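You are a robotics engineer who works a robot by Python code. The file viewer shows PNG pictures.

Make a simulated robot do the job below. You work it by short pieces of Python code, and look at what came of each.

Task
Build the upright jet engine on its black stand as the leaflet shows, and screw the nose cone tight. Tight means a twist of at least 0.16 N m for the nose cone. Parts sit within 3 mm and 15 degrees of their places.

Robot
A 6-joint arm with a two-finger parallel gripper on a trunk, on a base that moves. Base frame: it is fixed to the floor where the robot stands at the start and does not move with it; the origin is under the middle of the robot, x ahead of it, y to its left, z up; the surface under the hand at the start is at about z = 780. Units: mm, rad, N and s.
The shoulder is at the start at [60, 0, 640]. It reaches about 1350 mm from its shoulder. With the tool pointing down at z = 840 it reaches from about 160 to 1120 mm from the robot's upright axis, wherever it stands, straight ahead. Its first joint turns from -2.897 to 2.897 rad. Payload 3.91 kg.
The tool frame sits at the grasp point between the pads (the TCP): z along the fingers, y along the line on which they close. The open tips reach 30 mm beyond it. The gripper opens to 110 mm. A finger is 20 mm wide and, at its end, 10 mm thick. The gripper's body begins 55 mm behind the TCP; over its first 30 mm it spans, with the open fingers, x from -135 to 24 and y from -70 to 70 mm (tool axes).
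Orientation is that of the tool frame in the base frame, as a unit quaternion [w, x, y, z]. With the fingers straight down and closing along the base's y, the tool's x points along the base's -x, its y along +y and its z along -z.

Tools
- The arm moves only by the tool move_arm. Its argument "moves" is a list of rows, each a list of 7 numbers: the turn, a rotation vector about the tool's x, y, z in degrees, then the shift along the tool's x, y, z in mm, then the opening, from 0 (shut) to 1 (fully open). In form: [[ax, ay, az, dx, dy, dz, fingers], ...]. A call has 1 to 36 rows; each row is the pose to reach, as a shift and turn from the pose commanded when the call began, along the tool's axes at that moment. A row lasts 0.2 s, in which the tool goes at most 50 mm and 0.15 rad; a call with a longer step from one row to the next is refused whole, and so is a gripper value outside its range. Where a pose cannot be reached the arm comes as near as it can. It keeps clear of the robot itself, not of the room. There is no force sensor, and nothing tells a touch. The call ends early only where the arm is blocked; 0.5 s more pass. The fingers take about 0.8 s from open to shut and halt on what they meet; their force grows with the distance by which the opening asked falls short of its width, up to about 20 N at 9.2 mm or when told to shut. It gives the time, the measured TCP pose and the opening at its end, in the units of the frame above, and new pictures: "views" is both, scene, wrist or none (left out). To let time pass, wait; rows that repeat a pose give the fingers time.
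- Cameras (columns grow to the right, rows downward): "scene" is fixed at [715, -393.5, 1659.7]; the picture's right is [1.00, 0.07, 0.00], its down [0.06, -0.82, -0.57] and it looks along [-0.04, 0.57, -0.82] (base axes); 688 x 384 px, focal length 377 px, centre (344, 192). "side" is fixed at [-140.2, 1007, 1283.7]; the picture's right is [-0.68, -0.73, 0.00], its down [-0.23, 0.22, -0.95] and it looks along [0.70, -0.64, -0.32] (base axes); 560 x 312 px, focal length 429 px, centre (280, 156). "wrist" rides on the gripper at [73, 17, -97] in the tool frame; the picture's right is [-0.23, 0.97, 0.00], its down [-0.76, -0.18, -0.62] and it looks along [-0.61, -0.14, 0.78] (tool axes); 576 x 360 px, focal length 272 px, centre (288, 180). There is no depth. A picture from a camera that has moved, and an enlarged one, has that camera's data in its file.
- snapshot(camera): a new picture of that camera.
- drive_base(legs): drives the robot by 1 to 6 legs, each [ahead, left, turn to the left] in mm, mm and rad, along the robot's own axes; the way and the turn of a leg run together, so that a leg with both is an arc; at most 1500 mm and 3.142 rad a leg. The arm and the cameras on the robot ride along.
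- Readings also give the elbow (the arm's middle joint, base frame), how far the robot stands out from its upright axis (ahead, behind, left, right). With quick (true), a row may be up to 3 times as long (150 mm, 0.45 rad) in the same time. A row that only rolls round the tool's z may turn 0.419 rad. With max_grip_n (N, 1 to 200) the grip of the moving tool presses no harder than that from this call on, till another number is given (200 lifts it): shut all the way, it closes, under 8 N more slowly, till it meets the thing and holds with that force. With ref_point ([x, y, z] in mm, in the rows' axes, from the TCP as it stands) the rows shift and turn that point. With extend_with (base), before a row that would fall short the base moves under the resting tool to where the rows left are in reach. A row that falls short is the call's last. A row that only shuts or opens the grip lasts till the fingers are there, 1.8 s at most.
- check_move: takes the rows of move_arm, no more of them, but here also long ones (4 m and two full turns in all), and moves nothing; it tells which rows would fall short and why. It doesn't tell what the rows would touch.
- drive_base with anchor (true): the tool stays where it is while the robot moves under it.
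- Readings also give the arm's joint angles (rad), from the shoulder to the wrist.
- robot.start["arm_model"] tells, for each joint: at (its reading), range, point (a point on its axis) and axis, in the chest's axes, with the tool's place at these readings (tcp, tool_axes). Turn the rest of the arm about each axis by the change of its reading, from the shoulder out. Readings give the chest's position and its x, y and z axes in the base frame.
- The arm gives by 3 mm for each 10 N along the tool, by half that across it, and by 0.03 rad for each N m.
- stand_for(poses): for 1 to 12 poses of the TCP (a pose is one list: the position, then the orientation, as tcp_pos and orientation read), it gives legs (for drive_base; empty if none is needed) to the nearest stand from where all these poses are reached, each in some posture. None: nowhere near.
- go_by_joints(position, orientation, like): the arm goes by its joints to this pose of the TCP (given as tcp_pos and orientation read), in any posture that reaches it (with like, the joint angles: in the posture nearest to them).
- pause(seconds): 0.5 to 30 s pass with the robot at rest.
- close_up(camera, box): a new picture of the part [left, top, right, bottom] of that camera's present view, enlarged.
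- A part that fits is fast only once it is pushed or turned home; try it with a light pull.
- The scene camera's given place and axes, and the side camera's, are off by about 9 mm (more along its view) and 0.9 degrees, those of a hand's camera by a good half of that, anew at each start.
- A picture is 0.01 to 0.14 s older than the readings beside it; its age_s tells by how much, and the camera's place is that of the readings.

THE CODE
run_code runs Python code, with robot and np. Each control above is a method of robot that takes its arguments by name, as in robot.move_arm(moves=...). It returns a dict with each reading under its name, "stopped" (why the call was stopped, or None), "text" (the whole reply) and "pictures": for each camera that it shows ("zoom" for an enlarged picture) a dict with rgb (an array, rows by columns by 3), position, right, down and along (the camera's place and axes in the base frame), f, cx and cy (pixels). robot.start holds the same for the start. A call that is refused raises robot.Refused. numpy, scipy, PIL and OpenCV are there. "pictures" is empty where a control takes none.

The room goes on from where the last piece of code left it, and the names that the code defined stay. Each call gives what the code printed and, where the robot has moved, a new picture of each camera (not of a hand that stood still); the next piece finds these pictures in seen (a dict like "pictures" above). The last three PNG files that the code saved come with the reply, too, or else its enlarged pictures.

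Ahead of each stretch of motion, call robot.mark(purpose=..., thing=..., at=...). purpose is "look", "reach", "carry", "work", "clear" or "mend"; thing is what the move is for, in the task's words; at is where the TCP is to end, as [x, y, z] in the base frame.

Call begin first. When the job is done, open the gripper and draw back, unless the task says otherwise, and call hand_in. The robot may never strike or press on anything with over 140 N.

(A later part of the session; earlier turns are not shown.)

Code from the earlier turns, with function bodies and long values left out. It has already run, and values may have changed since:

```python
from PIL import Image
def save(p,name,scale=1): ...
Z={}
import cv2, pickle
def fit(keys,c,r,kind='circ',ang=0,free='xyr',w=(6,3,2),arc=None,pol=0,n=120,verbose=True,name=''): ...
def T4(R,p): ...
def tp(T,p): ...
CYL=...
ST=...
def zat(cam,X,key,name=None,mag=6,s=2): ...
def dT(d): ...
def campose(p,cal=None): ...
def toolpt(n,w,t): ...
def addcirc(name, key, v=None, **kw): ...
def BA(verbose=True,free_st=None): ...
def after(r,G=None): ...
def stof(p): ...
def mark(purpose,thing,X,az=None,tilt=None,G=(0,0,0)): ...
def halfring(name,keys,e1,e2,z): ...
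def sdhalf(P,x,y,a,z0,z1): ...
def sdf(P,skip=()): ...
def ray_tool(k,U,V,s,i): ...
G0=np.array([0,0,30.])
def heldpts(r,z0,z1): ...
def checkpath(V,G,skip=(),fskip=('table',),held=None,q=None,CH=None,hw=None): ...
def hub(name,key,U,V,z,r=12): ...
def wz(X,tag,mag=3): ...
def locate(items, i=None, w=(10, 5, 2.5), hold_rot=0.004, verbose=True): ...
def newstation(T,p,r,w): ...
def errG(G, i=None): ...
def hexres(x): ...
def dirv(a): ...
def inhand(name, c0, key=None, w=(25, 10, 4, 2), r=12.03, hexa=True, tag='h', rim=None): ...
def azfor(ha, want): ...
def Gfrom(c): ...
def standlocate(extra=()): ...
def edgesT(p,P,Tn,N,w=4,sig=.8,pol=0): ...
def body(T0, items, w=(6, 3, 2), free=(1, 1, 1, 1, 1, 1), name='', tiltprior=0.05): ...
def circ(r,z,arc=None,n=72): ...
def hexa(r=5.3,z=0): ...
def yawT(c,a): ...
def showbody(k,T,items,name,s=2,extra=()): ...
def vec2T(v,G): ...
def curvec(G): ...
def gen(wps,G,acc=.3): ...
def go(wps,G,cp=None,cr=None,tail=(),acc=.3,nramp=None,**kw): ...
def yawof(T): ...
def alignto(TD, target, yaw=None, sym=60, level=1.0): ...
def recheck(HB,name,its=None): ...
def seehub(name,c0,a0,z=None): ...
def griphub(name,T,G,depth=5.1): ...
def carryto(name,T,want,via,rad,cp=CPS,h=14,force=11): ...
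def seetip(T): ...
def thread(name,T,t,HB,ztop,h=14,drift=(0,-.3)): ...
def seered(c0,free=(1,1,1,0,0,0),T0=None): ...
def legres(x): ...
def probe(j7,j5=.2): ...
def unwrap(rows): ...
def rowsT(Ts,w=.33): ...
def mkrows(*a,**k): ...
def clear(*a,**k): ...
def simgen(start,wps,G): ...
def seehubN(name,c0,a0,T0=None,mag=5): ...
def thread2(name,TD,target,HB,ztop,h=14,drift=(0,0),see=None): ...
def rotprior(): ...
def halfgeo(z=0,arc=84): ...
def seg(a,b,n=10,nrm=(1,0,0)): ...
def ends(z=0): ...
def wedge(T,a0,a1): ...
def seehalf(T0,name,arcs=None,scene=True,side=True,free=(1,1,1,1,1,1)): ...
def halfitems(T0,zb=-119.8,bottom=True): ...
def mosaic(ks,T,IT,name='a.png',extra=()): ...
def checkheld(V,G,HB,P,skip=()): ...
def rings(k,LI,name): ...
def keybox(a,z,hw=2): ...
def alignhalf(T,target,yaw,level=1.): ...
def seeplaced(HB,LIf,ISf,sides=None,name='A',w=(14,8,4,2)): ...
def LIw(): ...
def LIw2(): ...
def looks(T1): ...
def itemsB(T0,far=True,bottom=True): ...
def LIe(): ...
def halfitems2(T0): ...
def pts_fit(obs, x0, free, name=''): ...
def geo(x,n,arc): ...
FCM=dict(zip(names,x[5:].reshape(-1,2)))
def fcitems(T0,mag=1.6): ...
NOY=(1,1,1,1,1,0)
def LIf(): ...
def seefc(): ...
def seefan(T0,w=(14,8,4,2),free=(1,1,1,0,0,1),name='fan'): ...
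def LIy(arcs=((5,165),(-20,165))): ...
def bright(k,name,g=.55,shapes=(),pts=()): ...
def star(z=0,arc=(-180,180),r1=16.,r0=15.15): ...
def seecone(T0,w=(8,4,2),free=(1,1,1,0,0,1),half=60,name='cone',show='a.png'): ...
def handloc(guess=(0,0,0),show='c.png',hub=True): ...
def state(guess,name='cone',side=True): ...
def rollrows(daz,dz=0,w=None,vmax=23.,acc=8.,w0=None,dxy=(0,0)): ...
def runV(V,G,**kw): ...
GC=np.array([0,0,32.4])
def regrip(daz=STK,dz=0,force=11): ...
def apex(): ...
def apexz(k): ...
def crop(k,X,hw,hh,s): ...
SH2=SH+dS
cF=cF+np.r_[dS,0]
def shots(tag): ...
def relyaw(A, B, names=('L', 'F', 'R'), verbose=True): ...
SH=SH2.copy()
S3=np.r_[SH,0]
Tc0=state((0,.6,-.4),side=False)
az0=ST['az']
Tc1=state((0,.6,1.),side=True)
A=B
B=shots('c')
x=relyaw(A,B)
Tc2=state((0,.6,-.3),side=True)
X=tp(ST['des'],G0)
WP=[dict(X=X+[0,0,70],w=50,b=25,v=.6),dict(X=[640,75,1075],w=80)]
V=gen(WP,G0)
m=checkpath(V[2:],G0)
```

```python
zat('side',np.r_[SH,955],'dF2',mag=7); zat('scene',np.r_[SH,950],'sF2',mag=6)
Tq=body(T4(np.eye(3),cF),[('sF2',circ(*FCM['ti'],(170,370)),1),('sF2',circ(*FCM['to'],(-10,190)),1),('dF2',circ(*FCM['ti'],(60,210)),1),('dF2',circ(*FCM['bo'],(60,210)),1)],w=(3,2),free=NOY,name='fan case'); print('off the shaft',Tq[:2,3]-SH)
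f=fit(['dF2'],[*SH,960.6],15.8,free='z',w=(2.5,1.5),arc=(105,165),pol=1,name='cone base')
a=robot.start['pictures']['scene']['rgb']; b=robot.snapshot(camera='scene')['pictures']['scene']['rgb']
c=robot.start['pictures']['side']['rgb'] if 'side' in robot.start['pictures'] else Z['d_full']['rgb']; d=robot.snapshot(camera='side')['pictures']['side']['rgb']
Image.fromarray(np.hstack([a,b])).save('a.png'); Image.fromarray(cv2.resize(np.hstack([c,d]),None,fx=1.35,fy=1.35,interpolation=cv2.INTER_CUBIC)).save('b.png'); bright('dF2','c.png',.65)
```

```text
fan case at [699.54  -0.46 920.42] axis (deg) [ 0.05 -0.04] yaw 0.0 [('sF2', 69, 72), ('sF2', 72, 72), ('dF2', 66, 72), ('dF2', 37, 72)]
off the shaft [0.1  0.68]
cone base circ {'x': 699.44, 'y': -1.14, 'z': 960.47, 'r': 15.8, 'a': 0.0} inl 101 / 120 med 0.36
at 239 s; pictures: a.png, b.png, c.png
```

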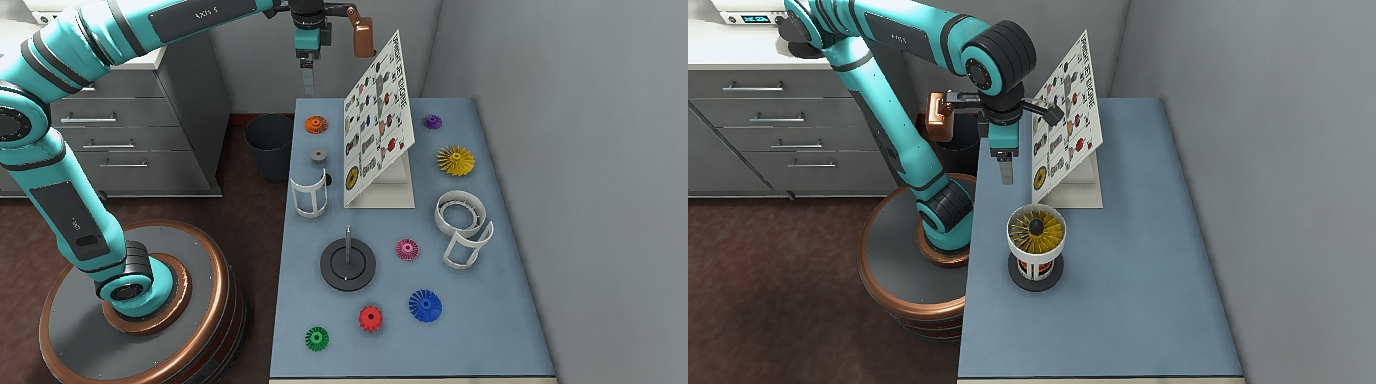

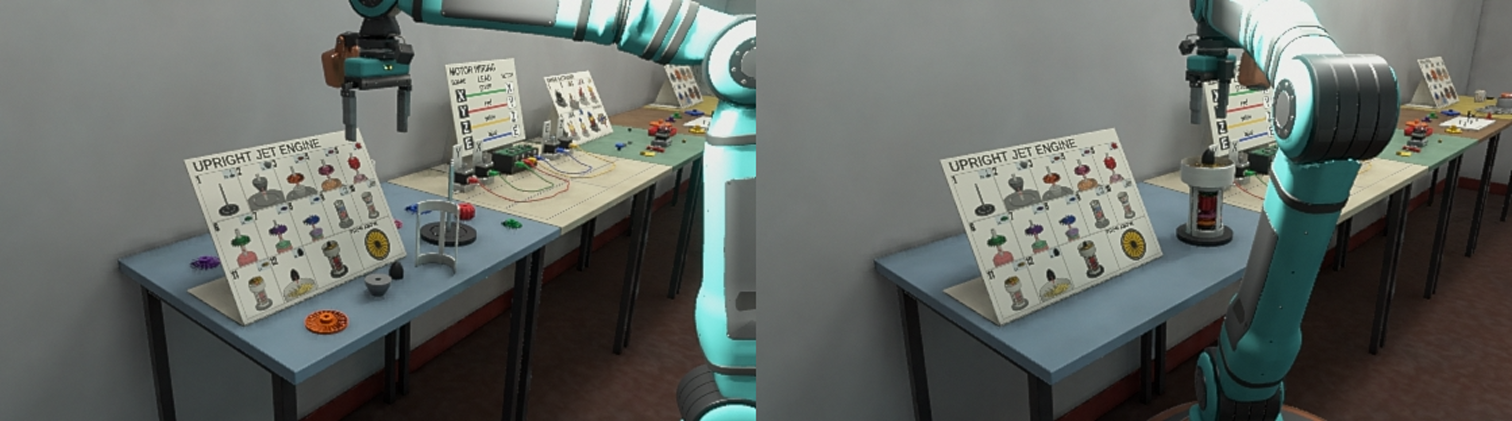

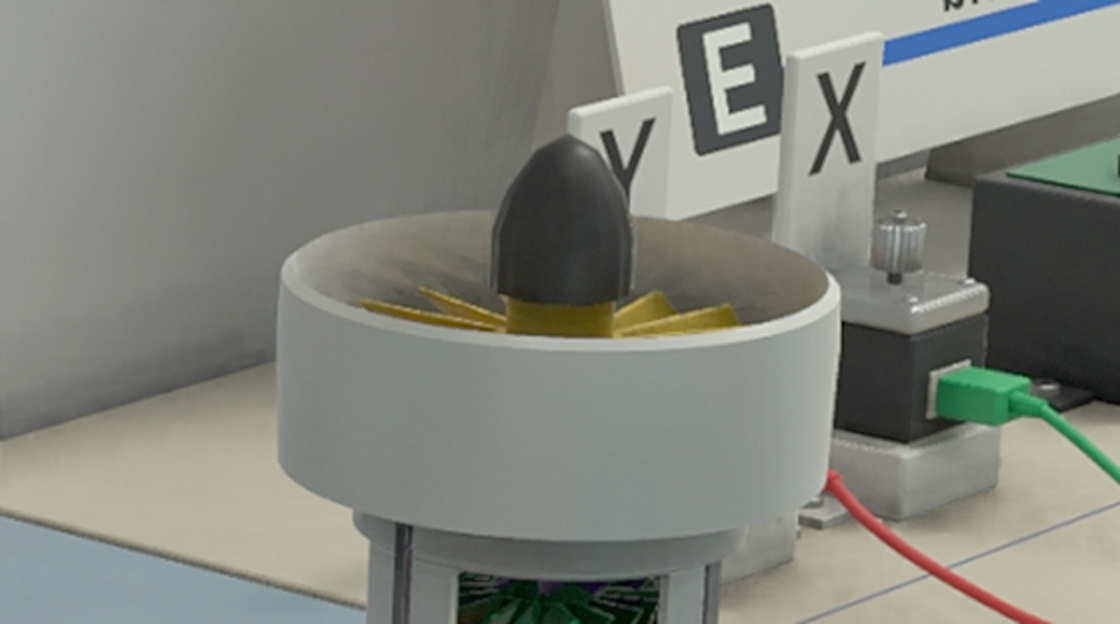

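Request:
hand_in()

```text
Handed in.
```

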